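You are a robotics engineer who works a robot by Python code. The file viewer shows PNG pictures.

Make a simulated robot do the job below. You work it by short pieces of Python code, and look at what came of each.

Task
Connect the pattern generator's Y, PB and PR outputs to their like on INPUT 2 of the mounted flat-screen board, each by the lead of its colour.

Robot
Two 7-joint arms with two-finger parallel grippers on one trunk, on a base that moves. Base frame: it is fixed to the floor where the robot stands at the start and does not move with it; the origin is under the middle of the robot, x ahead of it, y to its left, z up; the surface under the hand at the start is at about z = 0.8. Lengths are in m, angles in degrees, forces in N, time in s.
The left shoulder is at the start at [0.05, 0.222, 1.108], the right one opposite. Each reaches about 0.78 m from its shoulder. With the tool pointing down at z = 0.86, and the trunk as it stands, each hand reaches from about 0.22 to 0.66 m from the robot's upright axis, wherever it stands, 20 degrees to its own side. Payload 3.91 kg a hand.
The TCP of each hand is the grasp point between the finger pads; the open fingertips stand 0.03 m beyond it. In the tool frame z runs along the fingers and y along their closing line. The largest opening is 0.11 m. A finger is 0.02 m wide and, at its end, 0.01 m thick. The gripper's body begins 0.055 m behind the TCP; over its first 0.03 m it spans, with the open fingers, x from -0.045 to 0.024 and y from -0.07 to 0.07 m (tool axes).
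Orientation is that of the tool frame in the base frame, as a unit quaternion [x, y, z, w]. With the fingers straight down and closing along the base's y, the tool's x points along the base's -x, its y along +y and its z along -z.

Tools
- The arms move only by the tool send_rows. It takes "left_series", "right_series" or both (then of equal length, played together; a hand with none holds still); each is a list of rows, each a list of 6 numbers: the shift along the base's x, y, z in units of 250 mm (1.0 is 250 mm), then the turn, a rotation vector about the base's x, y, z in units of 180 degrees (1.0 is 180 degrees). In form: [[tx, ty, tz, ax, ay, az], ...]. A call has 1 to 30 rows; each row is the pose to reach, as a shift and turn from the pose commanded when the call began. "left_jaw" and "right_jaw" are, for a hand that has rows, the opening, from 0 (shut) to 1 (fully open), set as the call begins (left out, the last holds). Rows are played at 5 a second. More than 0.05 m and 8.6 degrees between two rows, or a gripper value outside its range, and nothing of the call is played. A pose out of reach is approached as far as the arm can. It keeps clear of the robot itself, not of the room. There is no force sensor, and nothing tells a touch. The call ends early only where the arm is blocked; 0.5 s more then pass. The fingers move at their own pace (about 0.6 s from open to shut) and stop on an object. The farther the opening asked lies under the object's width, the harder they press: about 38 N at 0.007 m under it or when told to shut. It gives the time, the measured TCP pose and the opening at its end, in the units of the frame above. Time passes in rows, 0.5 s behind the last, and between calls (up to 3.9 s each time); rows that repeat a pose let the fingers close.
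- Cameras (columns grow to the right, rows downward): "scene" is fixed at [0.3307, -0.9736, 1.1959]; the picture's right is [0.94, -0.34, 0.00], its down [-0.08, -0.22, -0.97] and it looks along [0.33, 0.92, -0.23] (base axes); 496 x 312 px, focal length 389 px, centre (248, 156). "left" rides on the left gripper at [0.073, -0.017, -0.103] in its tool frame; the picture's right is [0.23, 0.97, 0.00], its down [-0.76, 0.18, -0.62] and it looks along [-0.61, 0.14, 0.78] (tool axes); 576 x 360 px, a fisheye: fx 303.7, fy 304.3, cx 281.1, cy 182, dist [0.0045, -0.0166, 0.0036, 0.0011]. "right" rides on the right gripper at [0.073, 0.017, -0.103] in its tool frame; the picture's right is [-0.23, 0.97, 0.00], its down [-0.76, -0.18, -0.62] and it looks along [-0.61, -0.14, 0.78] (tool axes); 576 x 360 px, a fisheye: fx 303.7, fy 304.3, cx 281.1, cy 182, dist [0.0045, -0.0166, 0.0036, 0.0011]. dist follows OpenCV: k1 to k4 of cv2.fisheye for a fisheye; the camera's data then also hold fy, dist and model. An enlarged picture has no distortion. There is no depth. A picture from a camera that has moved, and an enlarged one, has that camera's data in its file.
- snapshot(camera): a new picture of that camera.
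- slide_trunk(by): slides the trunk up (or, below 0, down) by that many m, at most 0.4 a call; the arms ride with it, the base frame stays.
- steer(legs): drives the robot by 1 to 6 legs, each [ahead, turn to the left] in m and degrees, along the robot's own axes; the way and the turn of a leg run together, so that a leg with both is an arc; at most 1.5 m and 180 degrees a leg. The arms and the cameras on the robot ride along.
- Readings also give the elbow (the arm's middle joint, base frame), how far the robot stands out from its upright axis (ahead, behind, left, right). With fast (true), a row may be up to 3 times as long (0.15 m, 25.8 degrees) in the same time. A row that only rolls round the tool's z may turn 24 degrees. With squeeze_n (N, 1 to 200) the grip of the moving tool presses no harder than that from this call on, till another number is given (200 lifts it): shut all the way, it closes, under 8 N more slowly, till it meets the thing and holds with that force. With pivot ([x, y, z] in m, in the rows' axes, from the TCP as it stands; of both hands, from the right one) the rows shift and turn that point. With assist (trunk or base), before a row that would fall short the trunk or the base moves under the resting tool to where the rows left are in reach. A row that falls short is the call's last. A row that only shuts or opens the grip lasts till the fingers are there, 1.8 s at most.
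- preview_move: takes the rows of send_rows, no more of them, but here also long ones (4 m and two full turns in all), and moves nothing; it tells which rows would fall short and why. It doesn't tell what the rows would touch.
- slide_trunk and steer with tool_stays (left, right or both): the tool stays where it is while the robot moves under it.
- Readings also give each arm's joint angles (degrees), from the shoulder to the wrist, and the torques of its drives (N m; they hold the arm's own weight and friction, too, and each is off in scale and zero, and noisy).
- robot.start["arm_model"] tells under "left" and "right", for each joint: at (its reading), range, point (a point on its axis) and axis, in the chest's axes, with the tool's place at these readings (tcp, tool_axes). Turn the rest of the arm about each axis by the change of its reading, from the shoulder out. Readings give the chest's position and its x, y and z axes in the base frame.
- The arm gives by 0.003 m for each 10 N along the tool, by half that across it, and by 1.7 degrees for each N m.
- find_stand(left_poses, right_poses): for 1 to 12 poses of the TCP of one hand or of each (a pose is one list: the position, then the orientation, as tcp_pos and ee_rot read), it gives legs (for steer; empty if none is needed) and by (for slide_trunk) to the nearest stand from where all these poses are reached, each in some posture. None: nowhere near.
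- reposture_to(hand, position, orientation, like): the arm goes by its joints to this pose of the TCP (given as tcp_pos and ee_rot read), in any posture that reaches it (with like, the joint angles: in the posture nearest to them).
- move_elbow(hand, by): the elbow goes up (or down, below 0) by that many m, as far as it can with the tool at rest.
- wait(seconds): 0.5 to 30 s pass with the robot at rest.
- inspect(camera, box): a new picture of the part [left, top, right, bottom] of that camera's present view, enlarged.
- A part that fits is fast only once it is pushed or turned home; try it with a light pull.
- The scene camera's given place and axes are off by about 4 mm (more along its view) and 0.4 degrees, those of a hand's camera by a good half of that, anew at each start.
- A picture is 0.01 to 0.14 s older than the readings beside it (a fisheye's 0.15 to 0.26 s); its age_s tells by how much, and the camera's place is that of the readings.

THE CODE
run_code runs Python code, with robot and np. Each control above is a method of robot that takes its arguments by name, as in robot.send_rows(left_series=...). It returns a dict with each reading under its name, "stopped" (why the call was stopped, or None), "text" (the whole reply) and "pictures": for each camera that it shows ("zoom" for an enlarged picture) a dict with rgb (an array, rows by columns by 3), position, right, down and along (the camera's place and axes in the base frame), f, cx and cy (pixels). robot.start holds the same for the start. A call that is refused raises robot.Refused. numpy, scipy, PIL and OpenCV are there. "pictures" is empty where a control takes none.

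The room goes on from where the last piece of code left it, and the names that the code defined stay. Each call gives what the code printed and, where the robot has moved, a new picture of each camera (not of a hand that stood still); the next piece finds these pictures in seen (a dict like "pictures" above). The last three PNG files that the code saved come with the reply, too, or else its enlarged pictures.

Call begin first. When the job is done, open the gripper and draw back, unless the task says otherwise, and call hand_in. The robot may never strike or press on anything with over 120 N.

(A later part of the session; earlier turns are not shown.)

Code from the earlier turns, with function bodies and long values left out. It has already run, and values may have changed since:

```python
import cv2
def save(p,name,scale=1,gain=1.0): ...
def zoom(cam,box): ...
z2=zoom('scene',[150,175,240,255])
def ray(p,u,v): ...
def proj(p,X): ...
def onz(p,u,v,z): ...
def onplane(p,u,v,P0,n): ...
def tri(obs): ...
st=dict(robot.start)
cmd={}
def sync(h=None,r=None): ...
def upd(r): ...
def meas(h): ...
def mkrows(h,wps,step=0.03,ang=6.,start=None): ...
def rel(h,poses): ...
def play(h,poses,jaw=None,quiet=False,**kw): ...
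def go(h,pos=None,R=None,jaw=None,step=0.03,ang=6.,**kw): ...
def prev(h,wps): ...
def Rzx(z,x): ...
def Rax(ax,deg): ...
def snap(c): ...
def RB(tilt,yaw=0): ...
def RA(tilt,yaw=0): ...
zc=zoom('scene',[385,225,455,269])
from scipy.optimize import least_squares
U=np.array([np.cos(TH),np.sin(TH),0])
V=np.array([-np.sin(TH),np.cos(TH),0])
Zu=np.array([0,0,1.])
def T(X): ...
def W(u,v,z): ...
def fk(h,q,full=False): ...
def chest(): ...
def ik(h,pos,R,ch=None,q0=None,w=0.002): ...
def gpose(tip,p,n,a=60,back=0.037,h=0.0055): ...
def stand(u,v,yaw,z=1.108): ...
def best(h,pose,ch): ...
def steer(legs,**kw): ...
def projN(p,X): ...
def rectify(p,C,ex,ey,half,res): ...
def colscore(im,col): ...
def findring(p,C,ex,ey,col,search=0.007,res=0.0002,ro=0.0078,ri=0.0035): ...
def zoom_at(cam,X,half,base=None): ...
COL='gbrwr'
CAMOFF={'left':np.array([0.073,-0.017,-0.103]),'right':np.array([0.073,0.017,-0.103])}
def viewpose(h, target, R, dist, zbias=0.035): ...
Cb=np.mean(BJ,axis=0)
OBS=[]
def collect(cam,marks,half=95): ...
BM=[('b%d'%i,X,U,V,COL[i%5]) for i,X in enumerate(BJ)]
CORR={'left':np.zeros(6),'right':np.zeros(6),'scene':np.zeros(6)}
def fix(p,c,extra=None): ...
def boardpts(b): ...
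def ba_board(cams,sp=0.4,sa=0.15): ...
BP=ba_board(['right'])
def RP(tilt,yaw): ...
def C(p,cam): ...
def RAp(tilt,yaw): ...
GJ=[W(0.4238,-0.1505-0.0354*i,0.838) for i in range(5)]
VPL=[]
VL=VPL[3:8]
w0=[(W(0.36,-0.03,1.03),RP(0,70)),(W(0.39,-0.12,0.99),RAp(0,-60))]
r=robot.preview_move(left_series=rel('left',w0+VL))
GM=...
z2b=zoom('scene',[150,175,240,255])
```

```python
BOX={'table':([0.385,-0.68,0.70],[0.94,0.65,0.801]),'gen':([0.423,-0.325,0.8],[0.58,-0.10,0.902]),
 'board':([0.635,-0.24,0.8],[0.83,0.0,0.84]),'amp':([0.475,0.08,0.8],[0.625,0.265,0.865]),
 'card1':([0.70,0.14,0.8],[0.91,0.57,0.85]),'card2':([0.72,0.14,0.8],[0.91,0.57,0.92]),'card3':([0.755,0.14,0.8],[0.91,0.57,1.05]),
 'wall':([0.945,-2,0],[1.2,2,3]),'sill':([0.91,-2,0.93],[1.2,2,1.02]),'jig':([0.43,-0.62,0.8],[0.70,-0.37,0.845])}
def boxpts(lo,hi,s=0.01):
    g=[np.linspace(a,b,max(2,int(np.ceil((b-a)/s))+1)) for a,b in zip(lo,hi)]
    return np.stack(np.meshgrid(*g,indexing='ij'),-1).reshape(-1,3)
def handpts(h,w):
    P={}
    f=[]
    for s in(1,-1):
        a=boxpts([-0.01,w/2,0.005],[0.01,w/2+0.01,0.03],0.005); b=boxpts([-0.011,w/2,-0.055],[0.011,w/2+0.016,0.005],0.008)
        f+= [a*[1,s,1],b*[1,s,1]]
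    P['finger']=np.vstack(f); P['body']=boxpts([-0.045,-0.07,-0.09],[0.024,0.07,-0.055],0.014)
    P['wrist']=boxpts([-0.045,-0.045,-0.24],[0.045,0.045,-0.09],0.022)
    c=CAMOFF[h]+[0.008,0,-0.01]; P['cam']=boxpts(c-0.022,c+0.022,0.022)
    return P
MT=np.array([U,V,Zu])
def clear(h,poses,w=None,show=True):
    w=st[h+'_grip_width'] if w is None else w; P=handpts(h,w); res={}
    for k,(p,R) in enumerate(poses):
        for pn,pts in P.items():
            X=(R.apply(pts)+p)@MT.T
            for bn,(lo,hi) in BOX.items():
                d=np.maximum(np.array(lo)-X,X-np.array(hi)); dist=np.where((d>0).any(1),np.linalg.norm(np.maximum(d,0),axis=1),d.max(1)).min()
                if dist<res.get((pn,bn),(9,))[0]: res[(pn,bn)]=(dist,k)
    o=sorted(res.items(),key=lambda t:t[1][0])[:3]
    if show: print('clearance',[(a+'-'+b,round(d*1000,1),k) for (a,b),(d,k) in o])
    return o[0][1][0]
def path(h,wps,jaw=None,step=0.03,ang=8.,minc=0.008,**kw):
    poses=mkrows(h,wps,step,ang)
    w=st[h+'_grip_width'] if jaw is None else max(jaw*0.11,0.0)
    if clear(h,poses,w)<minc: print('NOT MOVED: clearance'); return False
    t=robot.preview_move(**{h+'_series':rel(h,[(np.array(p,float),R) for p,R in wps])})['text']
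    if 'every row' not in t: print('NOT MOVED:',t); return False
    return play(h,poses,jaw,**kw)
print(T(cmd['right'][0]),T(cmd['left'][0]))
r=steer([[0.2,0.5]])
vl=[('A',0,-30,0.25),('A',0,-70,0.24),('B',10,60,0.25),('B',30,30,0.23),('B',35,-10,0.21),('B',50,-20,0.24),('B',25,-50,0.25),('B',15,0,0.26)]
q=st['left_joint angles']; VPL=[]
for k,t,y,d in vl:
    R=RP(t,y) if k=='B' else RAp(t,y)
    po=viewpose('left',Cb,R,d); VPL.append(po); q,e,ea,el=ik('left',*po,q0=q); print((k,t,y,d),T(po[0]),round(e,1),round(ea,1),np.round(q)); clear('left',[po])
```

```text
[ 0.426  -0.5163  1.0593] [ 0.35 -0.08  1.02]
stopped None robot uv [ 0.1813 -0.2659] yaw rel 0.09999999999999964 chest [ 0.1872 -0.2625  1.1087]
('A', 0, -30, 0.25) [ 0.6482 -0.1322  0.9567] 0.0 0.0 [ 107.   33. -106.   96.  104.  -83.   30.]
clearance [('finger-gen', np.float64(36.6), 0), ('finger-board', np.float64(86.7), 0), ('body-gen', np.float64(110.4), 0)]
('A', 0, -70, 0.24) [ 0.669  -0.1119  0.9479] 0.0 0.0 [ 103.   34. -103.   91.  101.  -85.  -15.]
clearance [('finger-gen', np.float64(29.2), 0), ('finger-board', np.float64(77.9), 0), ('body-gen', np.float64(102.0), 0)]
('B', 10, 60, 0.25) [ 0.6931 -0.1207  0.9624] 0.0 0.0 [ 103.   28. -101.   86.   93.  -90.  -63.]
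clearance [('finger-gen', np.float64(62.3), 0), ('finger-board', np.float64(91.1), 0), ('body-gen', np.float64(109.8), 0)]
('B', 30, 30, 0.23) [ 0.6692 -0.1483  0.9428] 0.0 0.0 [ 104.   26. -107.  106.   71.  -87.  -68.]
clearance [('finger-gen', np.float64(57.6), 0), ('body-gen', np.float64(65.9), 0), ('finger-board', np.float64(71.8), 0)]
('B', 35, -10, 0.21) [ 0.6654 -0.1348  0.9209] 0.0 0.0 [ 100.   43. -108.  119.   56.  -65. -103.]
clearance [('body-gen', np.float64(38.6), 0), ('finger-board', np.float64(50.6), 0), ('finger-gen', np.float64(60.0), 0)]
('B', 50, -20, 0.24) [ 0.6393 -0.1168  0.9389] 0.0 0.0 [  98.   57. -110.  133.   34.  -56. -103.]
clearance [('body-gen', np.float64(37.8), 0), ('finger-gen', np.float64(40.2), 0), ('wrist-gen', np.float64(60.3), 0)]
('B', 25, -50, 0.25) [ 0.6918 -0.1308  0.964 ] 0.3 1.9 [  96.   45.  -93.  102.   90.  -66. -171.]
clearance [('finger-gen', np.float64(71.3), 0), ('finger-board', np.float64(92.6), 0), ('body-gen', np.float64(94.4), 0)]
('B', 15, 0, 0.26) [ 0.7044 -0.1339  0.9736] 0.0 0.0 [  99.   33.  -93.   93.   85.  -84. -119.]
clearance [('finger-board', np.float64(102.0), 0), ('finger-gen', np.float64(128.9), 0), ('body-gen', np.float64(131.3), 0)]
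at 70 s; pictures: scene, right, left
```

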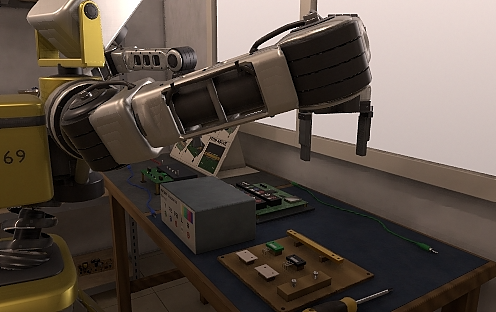

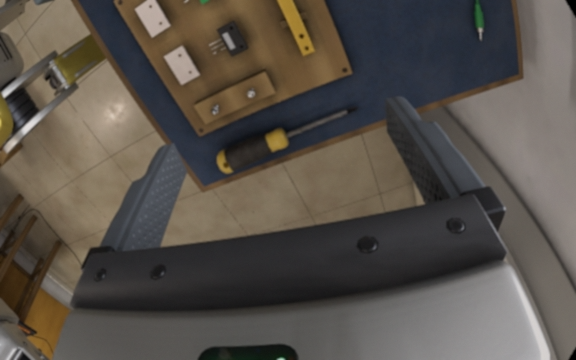

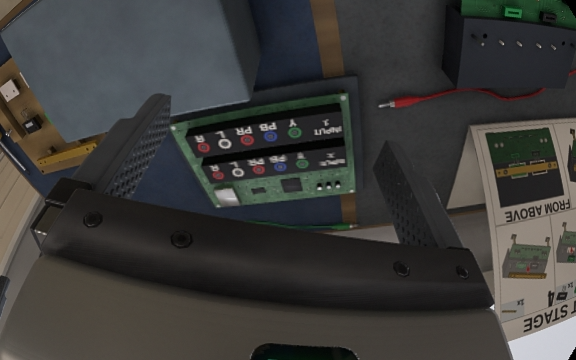

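```python
for i,po in enumerate(VPL):
    if i==6: continue
    if not path('left',[po]): break
    robot.wait(seconds=0.5)
    z,n=collect('left',BM); print(n)
def genpts(g):
    y=np.radians(g[3]); gv=np.array([np.sin(y),-np.cos(y),0])
    return {'g%d'%i:g[:3]/1000+gv*g[4]/1000*i for i in range(5)}
SC=[]
for name,X,ex,ey,col in BM[:5]:
    zz=zoom_at('scene',X,42); uv,s=findring(zz,X,ex,ey,col,search=0.012); print(name,s)
    if s>0.8: OBS.append(('scene',zz,name,uv))
for name,X,ex,ey,col in GM:
    zz=zoom_at('scene',X,42); uv,s=findring(zz,X,ex,ey,col,search=0.014); print(name,s)
    if s>0.8: OBS.append(('scene',zz,name,uv))
def ba_all(sp=0.55,sa=0.1,fixs=False):
    cams=['left','right','scene']; pics=[]
    for c,p,n,uv in OBS:
        if not any(p is q for _,q in pics): pics.append((c,p))
    grp=[[(n,uv) for c,p,n,uv in OBS if p is q] for _,q in pics]
    def f(x,show=False):
        P=boardpts(x[:6]); P.update(genpts(x[6:11])); out=[]
        for k,(c,p) in enumerate(pics):
            i=cams.index(c); cc=x[11+6*i:17+6*i]; ex=x[29+6*k:35+6*k]
            q=fix(p,cc,ex); e=projN(q,np.array([P[n] for n,_ in grp[k]]))-np.array([uv for _,uv in grp[k]])
            s_=0.01 if c=='scene' else 1
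            out+= [e.ravel()/0.2, ex[:3]/sp/s_, ex[3:]/sa/s_]
            if show: print(c,k,'rms px %.2f'%np.sqrt((e**2).mean()),np.round(ex,2))
        for i in range(3): s_=2 if i==2 else 1; out+=[x[11+6*i:14+6*i]/2/s_,x[14+6*i:17+6*i]/0.2/s_]
        if fixs: out+=[np.array([x[4]-28,x[5]-50])/0.02]
        return np.concatenate(out)
    x0=np.r_[BP,GJ[0]*1000,12,35,np.zeros(18+6*len(pics))]
    s=least_squares(f,x0); f(s.x,True); sd=np.sqrt(np.diag(np.linalg.inv(s.jac.T@s.jac)))
    print('cost',s.cost); print('board',s.x[:6],sd[:6]); print('gen',s.x[6:11],sd[6:11])
    for i,c in enumerate(cams): print(c,s.x[11+6*i:17+6*i],sd[11+6*i:17+6*i]); CORR[c]=s.x[11+6*i:17+6*i]
    return s.x[:6],s.x[6:11]
BP,GP=ba_all()
```

```text
clearance [('finger-gen', np.float64(36.6), 4), ('finger-board', np.float64(86.7), 4), ('body-gen', np.float64(110.4), 4)]
left at [0.6586 0.0065 0.9542] err mm [-2.9  1.  -2.5] deg 0.2 grip 0.1099 q [108.0, 32.8, -107.9, 95.9, 104.4, -81.0, 29.7]
8
clearance [('finger-gen', np.float64(28.8), 3), ('finger-board', np.float64(77.9), 4), ('body-gen', np.float64(102.0), 4)]
left at [0.6759 0.0301 0.9455] err mm [-1.7  0.4 -2.4] deg 0.1 grip 0.1099 q [104.6, 34.3, -105.6, 91.3, 102.1, -82.5, -15.5]
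8
clearance [('finger-gen', np.float64(32.2), 0), ('finger-board', np.float64(80.3), 0), ('body-gen', np.float64(104.5), 0)]
left at [0.6988 0.0256 0.9615] err mm [-4.2 -0.4 -0.9] deg 0.2 grip 0.1099 q [105.7, 27.3, -105.3, 86.5, 95.6, -87.9, -62.7]
8
clearance [('finger-gen', np.float64(57.6), 4), ('body-gen', np.float64(65.9), 4), ('finger-board', np.float64(71.8), 4)]
left at [ 0.6842 -0.0064  0.941 ] err mm [-1.2 -0.5 -1.8] deg 0.1 grip 0.1099 q [109.0, 24.6, -112.4, 106.3, 74.4, -82.3, -67.1]
8
clearance [('body-gen', np.float64(38.6), 5), ('finger-board', np.float64(50.6), 5), ('finger-gen', np.float64(60.0), 5)]
left at [0.676  0.0065 0.9189] err mm [-2.9 -0.  -2. ] deg 0.2 grip 0.1099 q [108.7, 40.3, -118.5, 119.3, 57.4, -58.7, -98.3]
8
clearance [('body-gen', np.float64(37.8), 2), ('finger-gen', np.float64(40.2), 2), ('finger-board', np.float64(57.2), 0)]
left at [0.6473 0.0185 0.9384] err mm [-2.3 -0.2 -0.5] deg 0.2 grip 0.1099 q [106.9, 54.7, -120.4, 132.9, 32.4, -52.7, -96.5]
8
clearance [('body-gen', np.float64(50.8), 0), ('finger-gen', np.float64(55.4), 0), ('finger-board', np.float64(75.2), 0)]
left at [0.7156 0.0169 0.9719] err mm [-1.2  1.4 -1.7] deg 0.5 grip 0.1099 q [114.4, 29.9, -115.0, 92.9, 98.2, -69.5, -120.5]
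8
b0 0.9007232189178467
b1 0.9039468765258789
b2 0.9116258025169373
b3 0.7875097990036011
b4 0.9176344871520996
g0 0.9061225056648254
g1 0.9031655788421631
g2 0.9010329842567444
g4 0.8858510255813599
right 0 rms px 0.06 [-0.17  0.97  0.    0.07 -0.    0.03]
right 1 rms px 0.07 [ 0.39  0.11  0.22 -0.03 -0.03  0.01]
right 2 rms px 0.05 [ 1.3  -0.45  0.25 -0.04 -0.06 -0.01]
right 3 rms px 0.07 [-0.52  0.13  0.72  0.    0.06 -0.02]
right 4 rms px 0.07 [-0.16 -0.4  -1.04 -0.06 -0.01 -0.07]
right 5 rms px 0.07 [ 0.28 -0.04  0.49 -0.02 -0.02  0.12]
right 6 rms px 0.06 [ 0.1   0.15 -0.04  0.02 -0.02  0.02]
right 7 rms px 0.05 [-0.05 -1.04 -0.55 -0.08  0.    0.01]
right 8 rms px 0.06 [ 0.25 -0.03 -0.58  0.01 -0.01 -0.07]
right 9 rms px 0.08 [-0.42 -0.95  1.59 -0.01  0.01 -0.07]
left 10 rms px 0.04 [ 0.33 -0.3   0.19  0.01 -0.02 -0.07]
left 11 rms px 0.03 [ 0.03  0.38  0.13 -0.01 -0.01  0.05]
left 12 rms px 0.11 [ 0.18 -0.45 -1.24 -0.09 -0.    0.01]
left 13 rms px 0.07 [-0.53  0.12  0.64  0.03  0.    0.03]
left 14 rms px 0.04 [-0.32  0.22  0.14  0.03  0.01 -0.03]
left 15 rms px 0.02 [-0.3   0.47 -0.08  0.03  0.01  0.08]
left 16 rms px 0.02 [ 0.22 -0.17  0.05 -0.04 -0.    0.08]
left 17 rms px 0.03 [ 1.16  0.34 -0.79  0.07 -0.06  0.  ]
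left 18 rms px 0.02 [-1.24  0.24  0.71  0.02  0.06 -0.05]
left 19 rms px 0.03 [-0.43  0.59  0.01  0.01  0.02 -0.08]
left 20 rms px 0.02 [-0.45 -0.26 -0.01  0.    0.03  0.02]
left 21 rms px 0.03 [ 0.25  0.35 -0.84  0.03 -0.   -0.  ]
scene 22 rms px 0.03 [ 0. -0.  0.  0. -0. -0.]
scene 23 rms px 0.08 [-0.  0. -0. -0.  0.  0.]
scene 24 rms px 0.02 [ 0.  0.  0.  0. -0. -0.]
scene 25 rms px 0.05 [ 0. -0. -0. -0. -0. -0.]
scene 26 rms px 0.02 [-0. -0. -0. -0.  0.  0.]
scene 27 rms px 0.03 [-0.  0.  0.  0.  0.  0.]
scene 28 rms px 0.05 [ 0. -0. -0. -0. -0. -0.]
scene 29 rms px 0.03 [ 0.  0.  0.  0. -0.  0.]
cost 56.54934479252018
board [716.0112  58.4045 841.398   13.0779  27.8355  49.7022] [0.2126 0.2621 0.4991 0.0825 0.0967 0.1731]
gen [449.6225 -58.0389 834.8967  11.5822  35.6963] [0.4197 0.4271 0.5844 0.0942 0.1513]
left [ 0.8023  0.2659  2.0343  0.0524 -0.0194  0.0462] [0.2922 0.3581 0.8925 0.0584 0.0584 0.0745]
right [ 0.5964 -1.3779 -2.0171 -0.1731  0.0764  0.0831] [0.2901 0.3301 0.9134 0.0536 0.0527 0.085 ]
scene [ 5.6016 -2.2658  2.605  -0.1793 -0.1387 -0.3844] [2.2725 1.8579 1.8502 0.0955 0.1138 0.0921]
at 83 s; pictures: scene, left, 156_zoom.png, 158_zoom.png, 160_zoom.png
```

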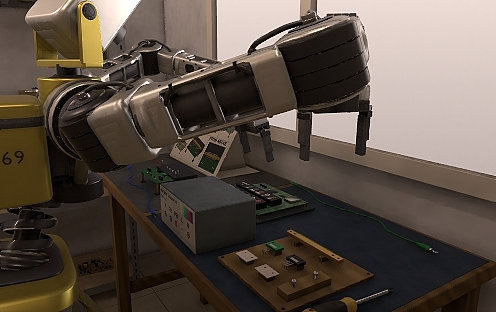

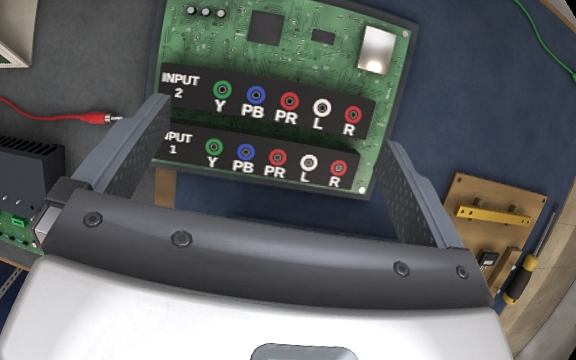

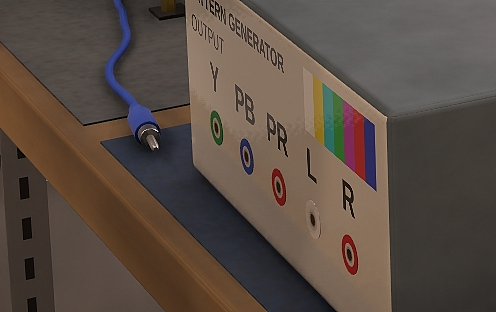

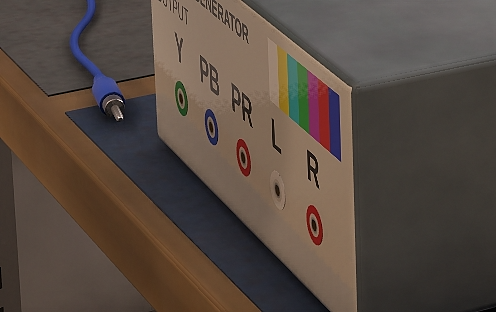

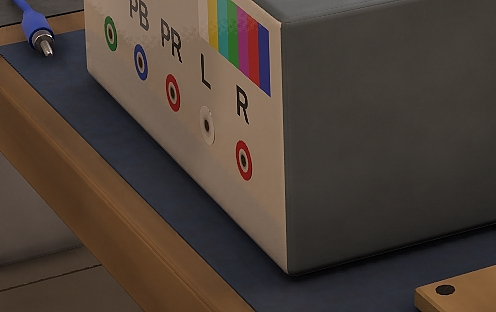

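```python
BP,GP=ba_all(fixs=True)
BJ=boardpts(BP); GJ=genpts(GP)
print({k:T(v) for k,v in BJ.items()},{k:T(v) for k,v in GJ.items()})
path('left',[(W(0.58,0.0,1.05),RP(5,40))])
Rs1=snap('right')
gB=gpose(W(0.8585,-0.593,0.8075),-V-0.082*U,Zu)
path('right',[(W(0.76,-0.50,1.0),gB[1])])
Rs2=snap('right'); save(Rs1,'a.png',2,1.3); save(Rs2,'b.png',2,1.3); Ss=snap('scene'); save(Ss,'c.png',2,1.3)
```

```text
right 0 rms px 0.06 [-0.19  0.95  0.14  0.07 -0.01  0.03]
right 1 rms px 0.07 [ 0.42  0.14  0.03 -0.03 -0.03  0.01]
right 2 rms px 0.05 [ 1.27 -0.43  0.21 -0.04 -0.06 -0.01]
right 3 rms px 0.07 [-0.48  0.15  0.71  0.01  0.06 -0.02]
right 4 rms px 0.07 [-0.14 -0.4  -1.05 -0.06 -0.01 -0.07]
right 5 rms px 0.07 [ 0.3  -0.04  0.48 -0.02 -0.02  0.12]
right 6 rms px 0.06 [ 0.12  0.12 -0.06  0.02 -0.02  0.02]
right 7 rms px 0.05 [-0.04 -1.01 -0.5  -0.08  0.    0.01]
right 8 rms px 0.06 [ 0.25 -0.01 -0.54  0.01 -0.01 -0.07]
right 9 rms px 0.08 [-0.37 -0.98  1.69 -0.01  0.01 -0.07]
left 10 rms px 0.03 [ 0.28 -0.31  0.23  0.01 -0.02 -0.06]
left 11 rms px 0.03 [ 0.05  0.36  0.15 -0.02 -0.01  0.06]
left 12 rms px 0.11 [ 0.15 -0.45 -1.27 -0.1  -0.    0.02]
left 13 rms px 0.06 [-0.54  0.13  0.58  0.02  0.01  0.04]
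left 14 rms px 0.04 [-0.38  0.21  0.12  0.02  0.02 -0.03]
left 15 rms px 0.02 [-0.33  0.49 -0.03  0.03  0.01  0.08]
left 16 rms px 0.02 [ 0.23 -0.15  0.06 -0.04 -0.    0.07]
left 17 rms px 0.03 [ 1.18  0.35 -0.73  0.07 -0.06 -0.01]
left 18 rms px 0.02 [-1.25  0.21  0.66  0.02  0.06 -0.06]
left 19 rms px 0.03 [-0.45  0.58 -0.16  0.01  0.02 -0.09]
left 20 rms px 0.02 [-0.51 -0.24 -0.02  0.    0.03  0.01]
left 21 rms px 0.03 [ 0.28  0.37 -0.72  0.03 -0.   -0.01]
scene 22 rms px 0.03 [-0.  0.  0.  0.  0.  0.]
scene 23 rms px 0.11 [-0.  0. -0. -0.  0.  0.]
scene 24 rms px 0.02 [ 0.  0.  0.  0. -0. -0.]
scene 25 rms px 0.11 [ 0. -0. -0. -0. -0. -0.]
scene 26 rms px 0.03 [ 0. -0. -0. -0. -0. -0.]
scene 27 rms px 0.03 [-0.  0.  0.  0.  0.  0.]
scene 28 rms px 0.04 [ 0. -0. -0. -0. -0. -0.]
scene 29 rms px 0.03 [-0.  0.  0.  0.  0.  0.]
cost 58.003575738642155
board [716.1238  58.7406 841.2933  13.0586  27.9995  49.9964] [0.2025 0.1733 0.4958 0.0817 0.011  0.0176]
gen [449.5066 -57.7102 834.7953  11.5938  35.9068] [0.4146 0.3815 0.582  0.0937 0.0878]
left [ 0.8169  0.4294  0.7596  0.0479 -0.0238  0.0542] [0.2927 0.3458 0.4893 0.0583 0.0583 0.0742]
right [ 0.6156 -1.1717 -3.3232 -0.1711  0.0734  0.1013] [0.2906 0.3079 0.4991 0.0535 0.0527 0.0842]
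scene [ 8.0841 -1.7337  0.583  -0.1434 -0.2545 -0.3005] [1.741  1.8331 1.4179 0.0931 0.0909 0.078 ]
{'b0': array([ 0.7127, -0.0914,  0.8413]), 'b1': array([ 0.7132, -0.1194,  0.8413]), 'b2': array([ 0.7137, -0.1474,  0.8413]), 'b3': array([ 0.7142, -0.1754,  0.8413]), 'b4': array([ 0.7148, -0.2034,  0.8413]), 'b5': array([ 0.6627, -0.0924,  0.8413]), 'b6': array([ 0.6632, -0.1204,  0.8413]), 'b7': array([ 0.6637, -0.1483,  0.8413]), 'b8': array([ 0.6643, -0.1763,  0.8413]), 'b9': array([ 0.6648, -0.2043,  0.8413])} {'g0': array([ 0.4277, -0.1499,  0.8348]), 'g1': array([ 0.4274, -0.1858,  0.8348]), 'g2': array([ 0.4272, -0.2217,  0.8348]), 'g3': array([ 0.4269, -0.2576,  0.8348]), 'g4': array([ 0.4267, -0.2935,  0.8348])}
clearance [('finger-gen', np.float64(110.1), 3), ('finger-board', np.float64(112.5), 0), ('body-gen', np.float64(134.1), 0)]
left at [0.5653 0.1198 1.0501] err mm [-2.  -0.8  0.1] deg 0.1 grip 0.1099 q [134.7, 57.0, -118.2, 113.1, 110.2, -90.9, -89.7]
clearance [('finger-sill', np.float64(77.2), 4), ('body-sill', np.float64(77.9), 4), ('cam-sill', np.float64(100.4), 4)]
right at [ 0.847  -0.3326  1.0016] err mm [-0.3 -1.5  1.6] deg 0.2 grip 0.1099 q [105.9, 15.9, -112.1, 53.0, -91.0, 103.9, -54.2]
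at 88 s; pictures: scene, right, left, a.png, b.png, c.png
```

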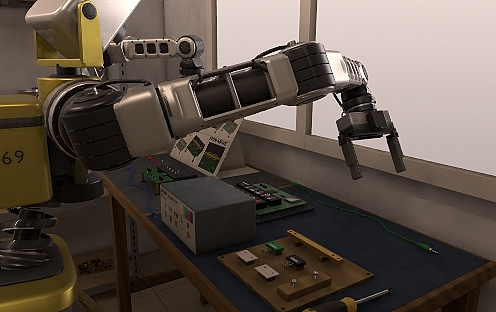

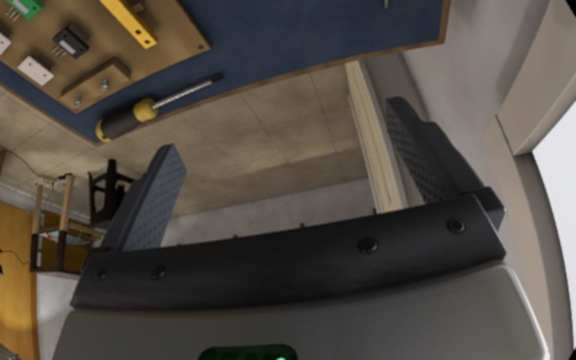

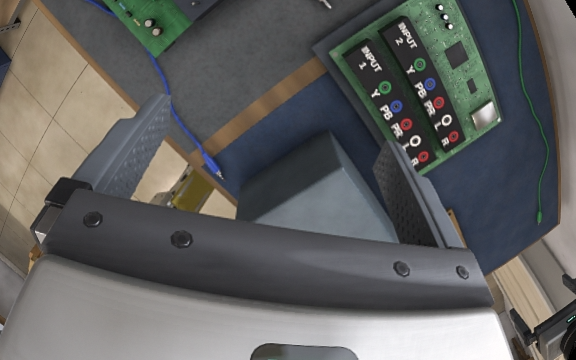

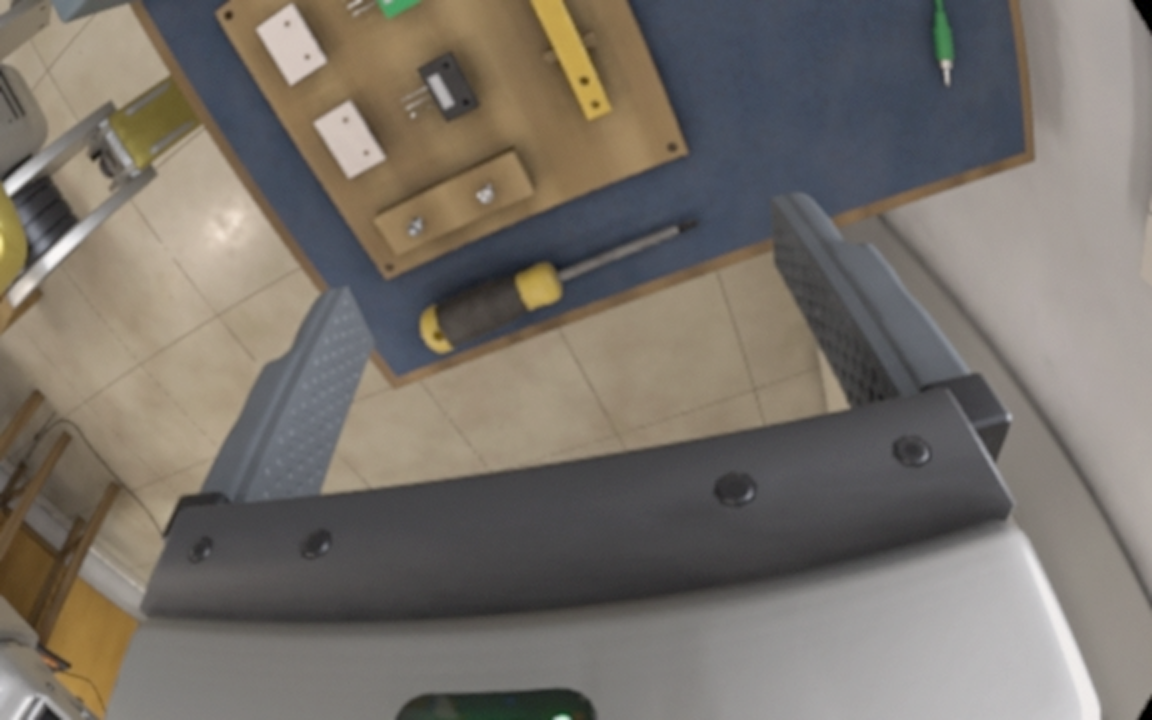

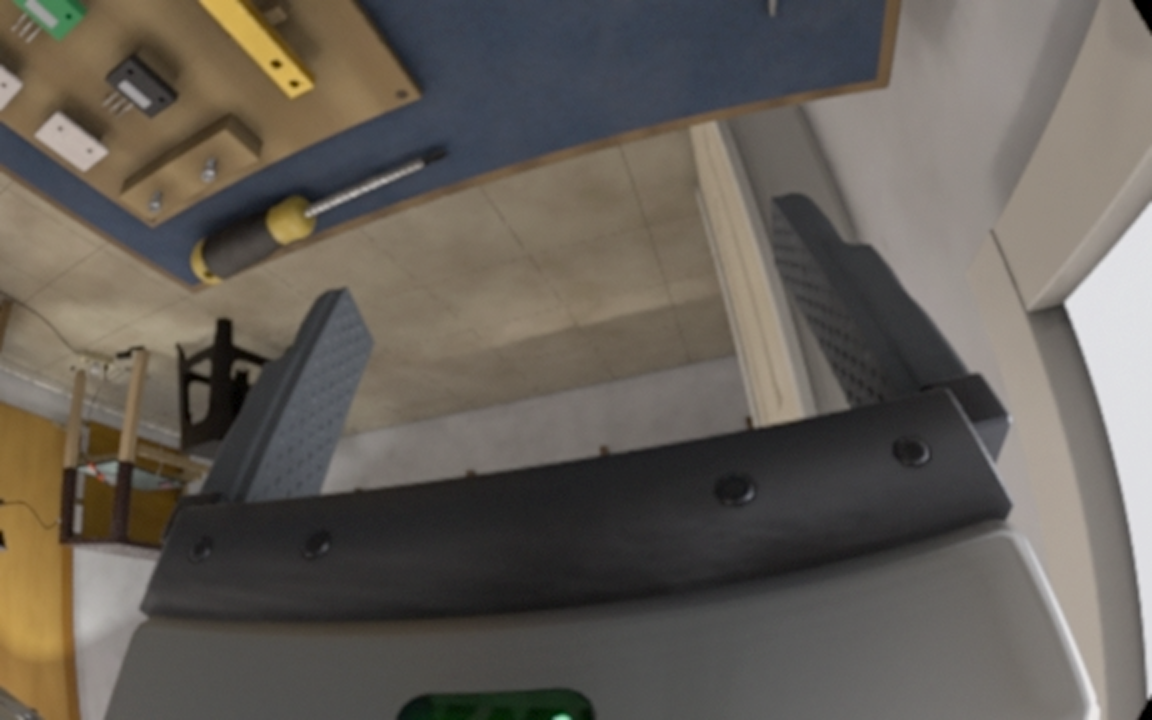

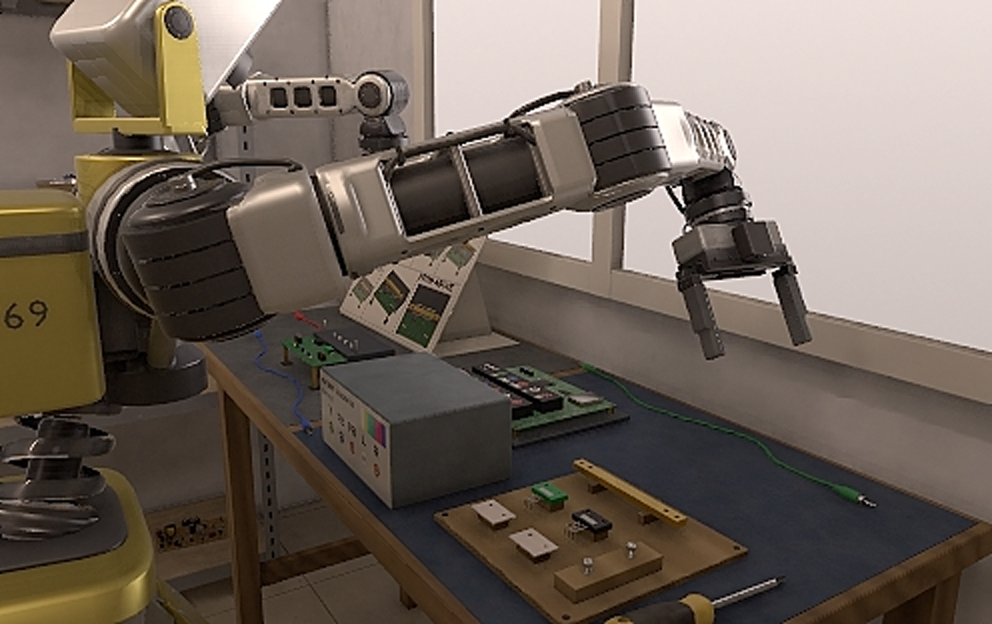

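```python
def line_uz(obs):
    A=[];b=[]
    for p,u,v in obs:
        o,d=ray(p,u,v); o,d=T(o),T(d); n=np.array([-d[2],d[0]]); n/=np.linalg.norm(n); A.append(n); b.append(n@o[[0,2]])
    return np.linalg.lstsq(np.array(A),np.array(b),rcond=None)[0]
Sc=C(Ss,'scene'); r2=C(Rs2,'right'); r1=C(Rs1,'right')
print('frame bottom',line_uz([(Sc,992/2,402/2),(Sc,800/2,348/2),(r2,993/2,232/2),(r2,1060/2,110/2)]))
print('frame top front',line_uz([(Sc,992/2,360/2),(r2,1030/2,310/2),(r2,1100/2,235/2)]))
print('table corner',T(tri([(Sc,992/2,523/2),(r2,888/2,86/2),(r1,1033/2,160/2)])[0]))
zcc=C(zc,'scene')
X,e=tri([(zcc,748/2,400/2),(r1,948/2,86/2),(r2,773/2,16/2)]); print('tip',T(X),e)
for n,uv in dict(tip=(748,400),collar=(675,365),bodyfront=(640,348),bodyrear=(522,292),rear=(460,262)).items(): print(n,T(onz(zcc,uv[0]/2,uv[1]/2,T(X)[2])))
print('jig corner',T(tri([(Sc,747/2,550/2),(r2,422/2,95/2),(r1,688/2,153/2)])[0]))
```

```text
frame bottom [0.9559 0.9252]
frame top front [0.9725 0.9639]
table corner [ 0.9508 -0.669   0.7991]
tip [ 0.8701 -0.591   0.8059] [0.11, 0.09, 0.11]
tip [ 0.8699 -0.5911  0.8059]
collar [ 0.8707 -0.5785  0.8059]
bodyfront [ 0.8712 -0.5724  0.8059]
bodyrear [ 0.8726 -0.5512  0.8059]
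rear [ 0.8735 -0.5396  0.8059]
jig corner [ 0.6823 -0.5821  0.8066]
at 88 s; pictures: none, as the robot has not moved
```

```python
BOX['wall']=([0.953,-2,0],[1.2,2,3]); BOX.pop('sill',None); BOX['table']=([0.385,-0.67,0.70],[0.951,0.65,0.7997]); BOX['gen']=([0.4265,-0.325,0.8],[0.58,-0.10,0.900])
tipg=W(0.8699,-0.5911,0.8059); pg=W(0.8699-0.8735,-0.5911+0.5396,0); pg/=np.linalg.norm(pg)
gB=gpose(tipg,pg,Zu,back=0.0355,h=0.005)
print(T(gB[0]))
path('right',[(gB[0]+Zu*0.10-U*0.03,gB[1]),(gB[0]+Zu*0.025,gB[1])],jaw=0.33,step=0.02)
def look(h,X,half=55,hs=42,names=('a.png','b.png')):
    a=zoom_at(h,X,half); s=zoom_at('scene',X,hs); save(a,names[0],2,1.3); save(s,names[1],2,1.4); return C(a,h),C(s,'scene')
a,s=look('right',tipg-pg*0.02,70)
```

```text
[ 0.8728 -0.5494  0.8319]
clearance [('body-wall', np.float64(5.8), 10), ('wrist-wall', np.float64(24.2), 10), ('finger-table', np.float64(26.2), 10)]
NOT MOVED: clearance
at 88 s; pictures: a.png, b.png
```

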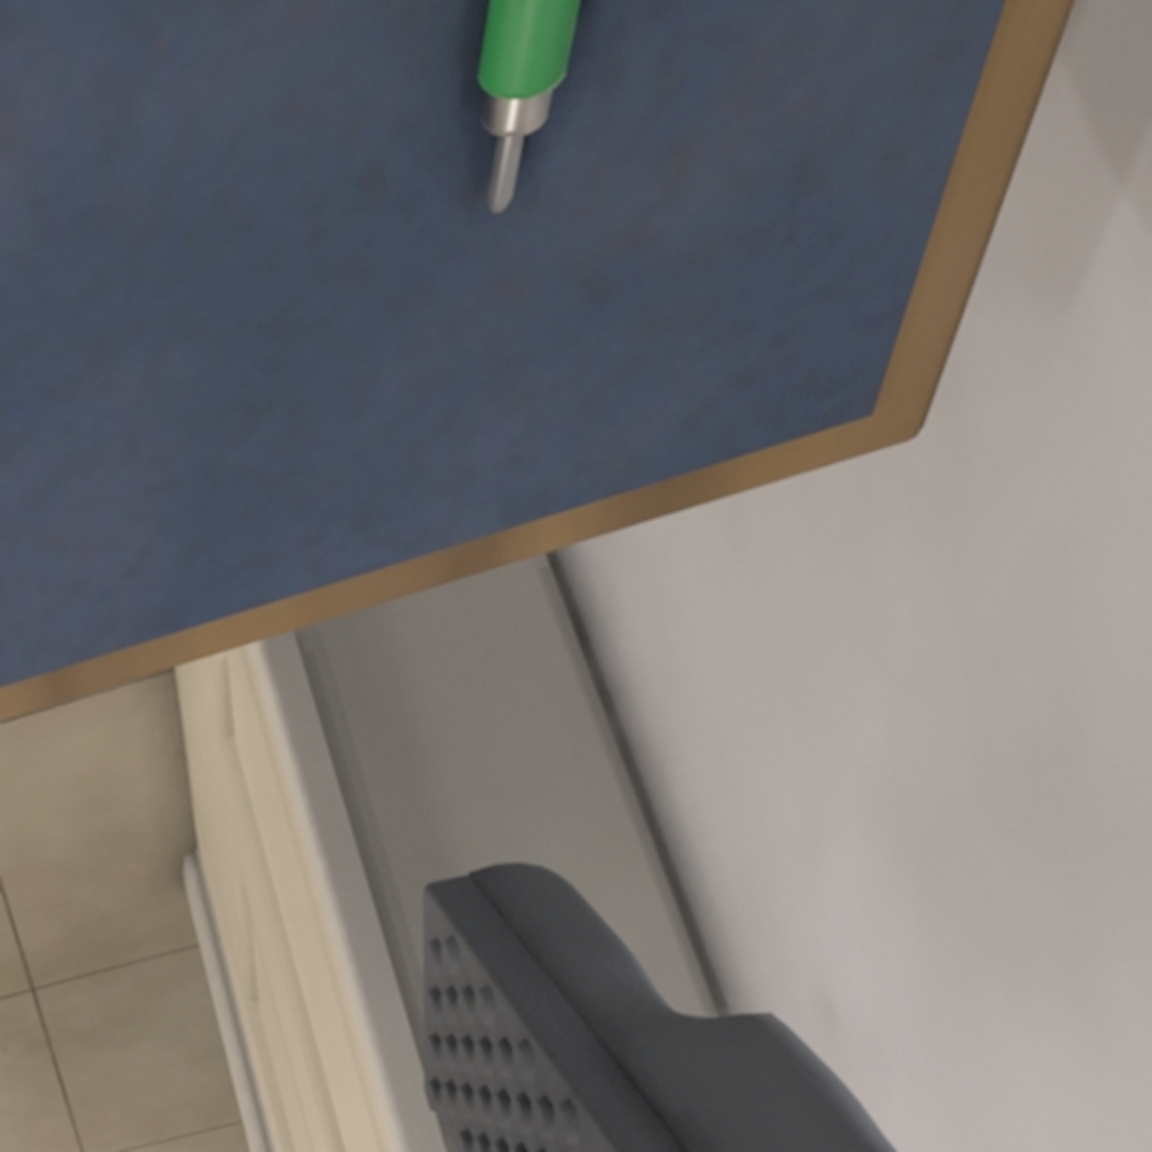

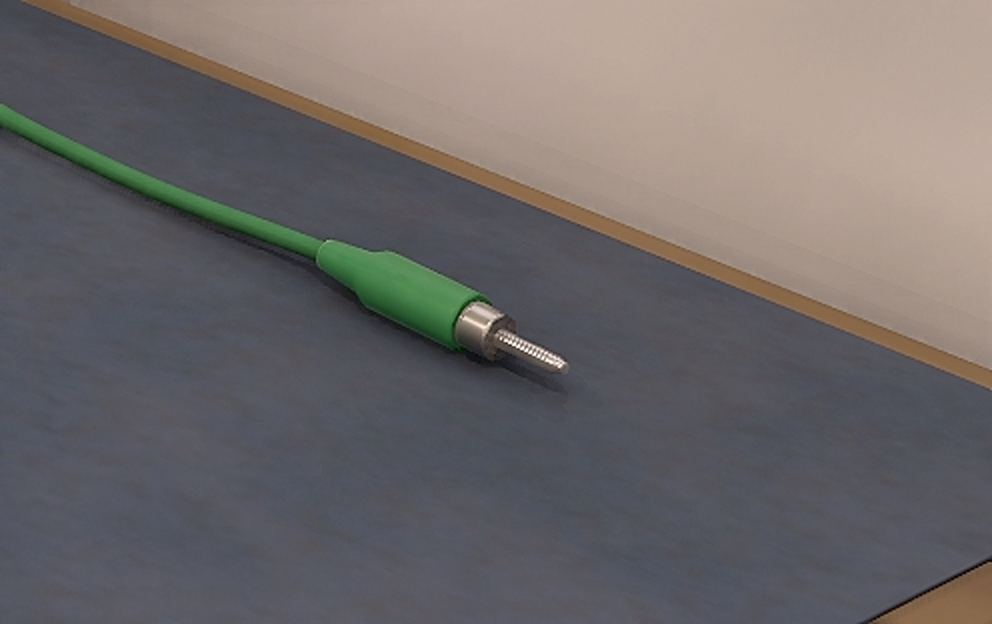

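```python
ctr=tipg-pg*0.03; pg2=-V+0.02*U; pg2/=np.linalg.norm(pg2)
gB=gpose(ctr+pg2*0.03,pg2,Zu,back=0.0355,h=0.005)
path('right',[(gB[0]+Zu*0.10-U*0.03,gB[1]),(gB[0]+Zu*0.02,gB[1])],jaw=0.3,step=0.02)
a,s=look('right',tipg-pg*0.02,70)
```

```text
clearance [('body-wall', np.float64(11.0), 10), ('finger-table', np.float64(21.2), 10), ('wrist-wall', np.float64(36.4), 10)]
NOT MOVED: right hand would fall short: row 1, 2 (row 1: joint 4 at its end (1 is at the shoulder); short by 0.03 m and 1.0 degrees; no clear posture reaches the last pose from here; it does with the base 0.1 m ahead and 0.0 to the left; with assist the robot looks for a place from which the rows are in reach)
at 88 s; pictures: scene, a.png, b.png
```

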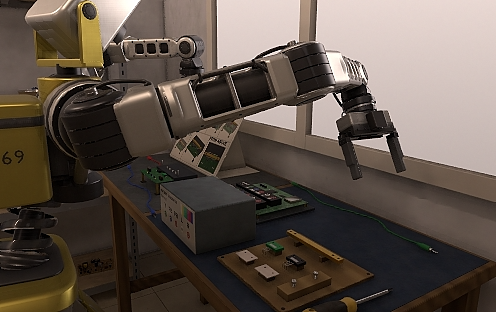

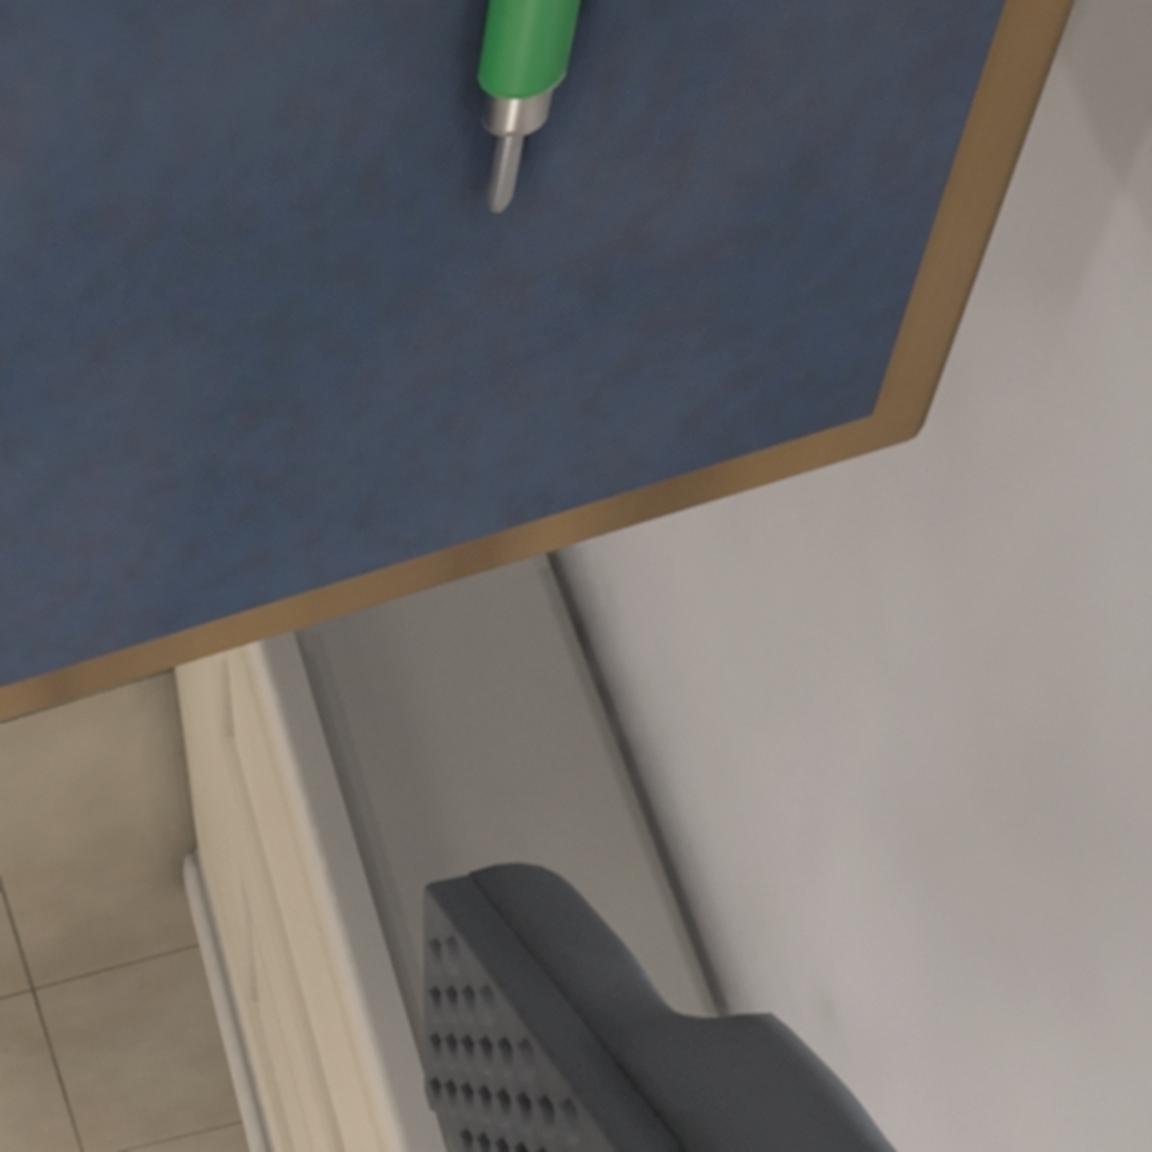

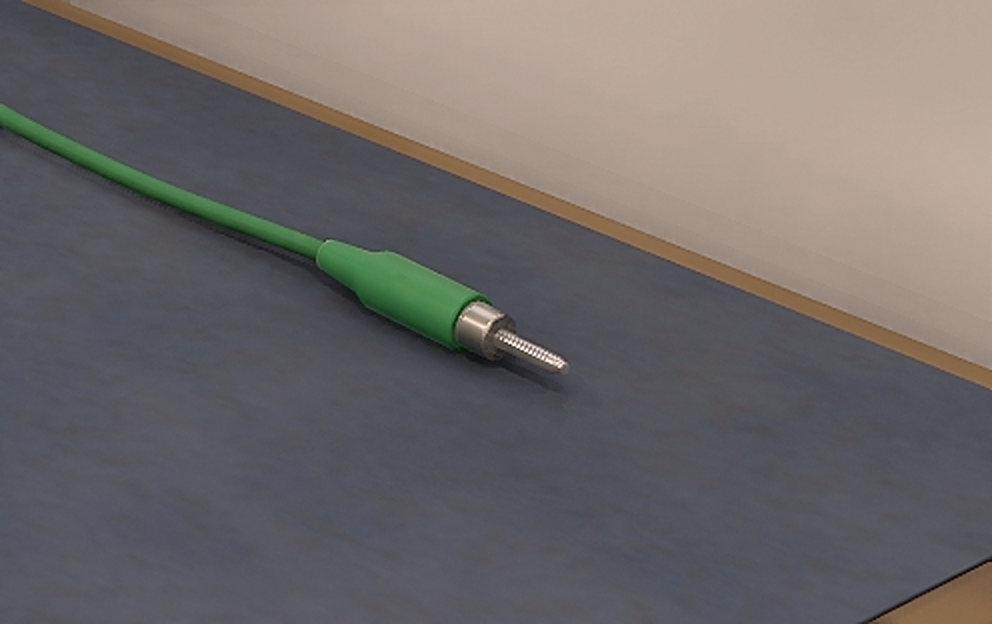

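```python
for n,uv,vv in [('hip',(153,540),-0.36),('hip',(153,540),-0.16),('disc',(207,375),-0.263),('head',(280,5),-0.263),('thigh',(205,622),-0.15)]:
    print(n,T(onplane(Sc,uv[0]/2,uv[1]/2,W(0,vv,0),V)))
for sd in [(0.25,-0.263,0),(0.26,-0.263,0),(0.24,-0.263,8),(0.23,-0.263,12)]:
    print(sd,best('right',gB,stand(*sd)))
```

```text
hip [ 0.194  -0.36    0.8529]
hip [ 0.2138 -0.16    0.7492]
disc [ 0.2668 -0.263   0.9613]
head [ 0.3592 -0.263   1.3066]
thigh [ 0.2611 -0.15    0.6224]
(0.25, -0.263, 0) err 0.0 margin 22 q [ 73   7 -61  24  30 -92 103] elbow [ 0.59 -0.5   1.03]
(0.26, -0.263, 0) err 0.0 margin 31 q [  86   12 -115   34  -99   84  -65] elbow [ 0.6  -0.53  1.08]
(0.24, -0.263, 8) err 0.0 margin 31 q [  87   24 -116   42  -99   83  -62] elbow [ 0.61 -0.54  1.09]
(0.23, -0.263, 12) err 0.0 margin 32 q [  88   30 -115   45 -100   83  -61] elbow [ 0.61 -0.55  1.09]
at 88 s; pictures: none, as the robot has not moved
```

```python
r=steer([[0.072,0]])
if path('right',[(gB[0]+Zu*0.10-U*0.02,gB[1]),(gB[0]+Zu*0.02,gB[1])],jaw=0.3,step=0.02):
    a,s=look('right',tipg-pg*0.02,70)
```

```text
stopped None robot uv [ 0.2551 -0.2667] yaw rel -0.3000000000000007 chest [ 0.2569 -0.2628  1.108 ]
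clearance [('body-wall', np.float64(11.0), 9), ('finger-table', np.float64(21.2), 9), ('wrist-wall', np.float64(36.4), 9)]
right at [ 0.9668 -0.3569  0.8522] err mm [-0.1 -0.8  0.3] deg 0.4 grip 0.0331 q [87.9, 12.0, -115.4, 33.9, -97.5, 85.3, -66.8]
at 91 s; pictures: scene, right, left, a.png, b.png
```

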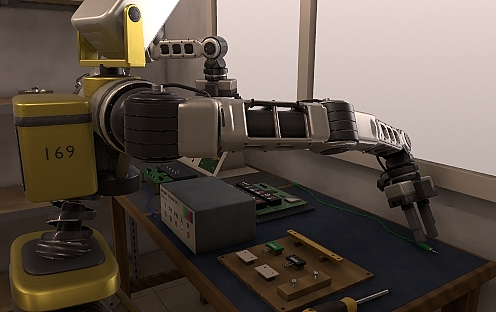

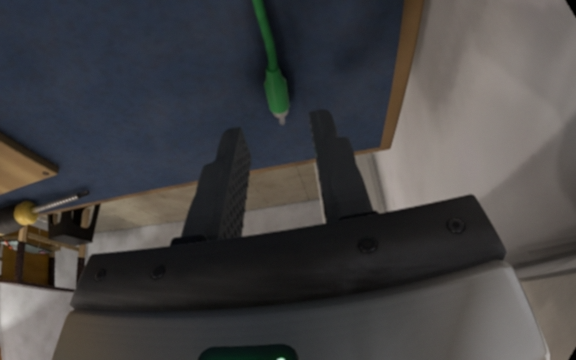

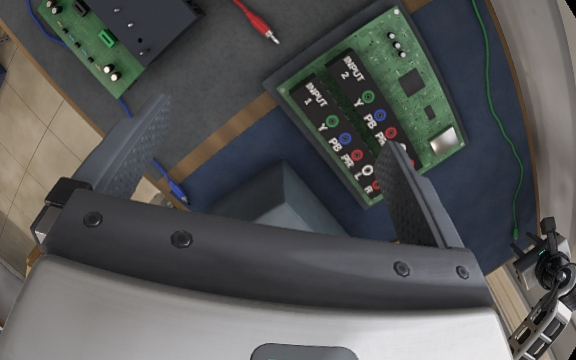

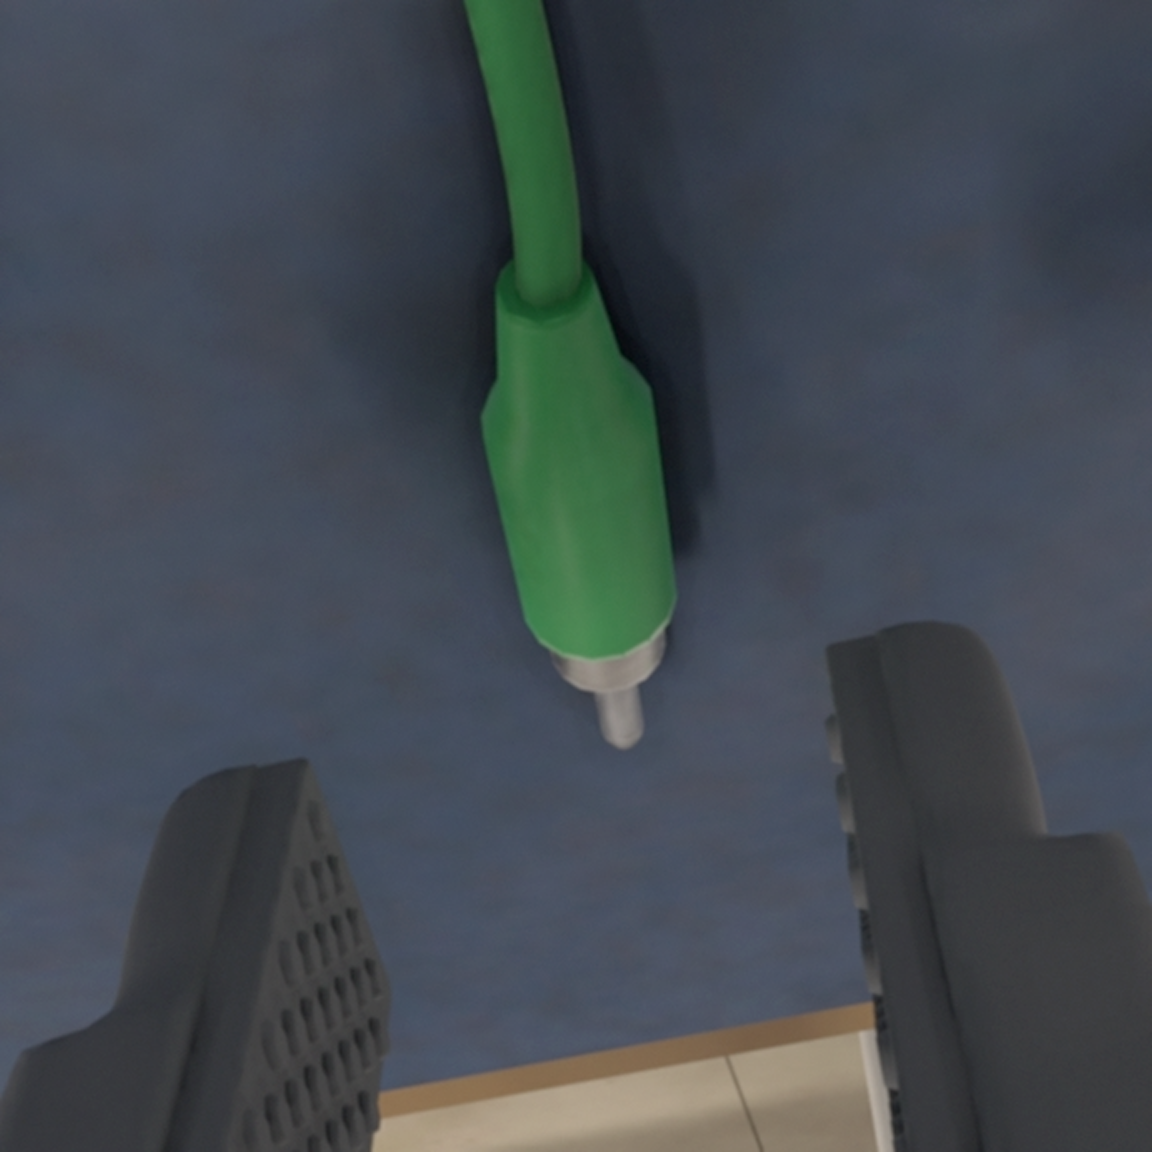

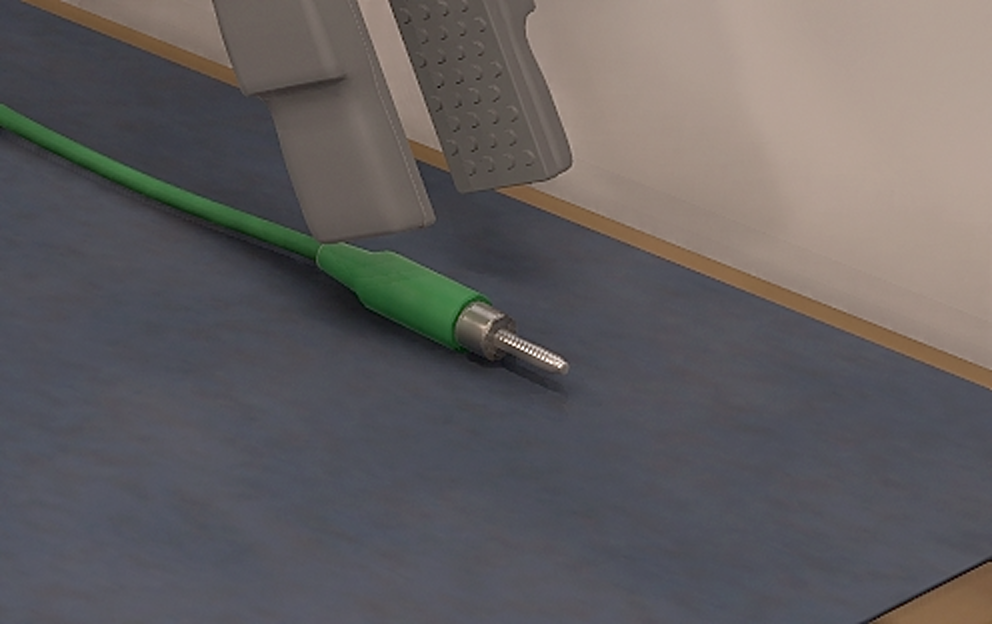

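```python
def tri2(a,pa,s,ps):
    X,e=tri([(a,pa[0]/2,pa[1]/2),(s,ps[0]/2,ps[1]/2)]); return X,e[0]*2
def intool(h,X): p,R=meas(h); return R.inv().apply(X-p)
X,e=tri2(a,(827,648),s,(460,193)); print('corner',T(X),e,intool('right',X))
X,e=tri2(a,(623,740),s,(566,367)); print('tip',T(X),e,intool('right',X))
X,e=tri2(a,(546,283),s,(324,254)); print('rear',T(X),e,intool('right',X))
p,R=meas('right')
for sg in(1,-1): print(2*proj(a,p+R.apply([0.01,sg*0.01655,0.03])),2*proj(s,p+R.apply([0.01,sg*0.01655,0.03])))
```

```text
corner [ 0.8893 -0.5556  0.821 ] 0.62 [0.0104 0.018  0.0298]
tip [ 0.8727 -0.5893  0.8041] 1.16 [-0.01    0.0008  0.0613]
rear [ 0.8765 -0.5377  0.8041] 0.36 [0.0346 0.0056 0.0355]
[802.202 653.315] [458.7867 194.3365]
[307.5528 759.1675] [351.8424 235.0442]
at 91 s; pictures: none, as the robot has not moved
```

```python
def nudge(h,du=0,dv=0,dz=0,step=0.004,hold=1,**kw):
    poses=mkrows(h,[(cmd[h][0]+W(du,dv,dz)/1000,cmd[h][1])],step); poses+=[poses[-1]]*hold
    return play(h,poses,**kw)
nudge('right',2,1.8,-21,step=0.006)
a,s=look('right',tipg-pg*0.02,60)
```

```text
right at [ 0.9689 -0.3551  0.8304] err mm [ 0.4 -1.2 -0.5] deg 0.3 grip 0.0331 q [84.9, 9.8, -115.5, 29.3, -97.7, 83.3, -67.9]
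at 93 s; pictures: scene, right, a.png, b.png
```

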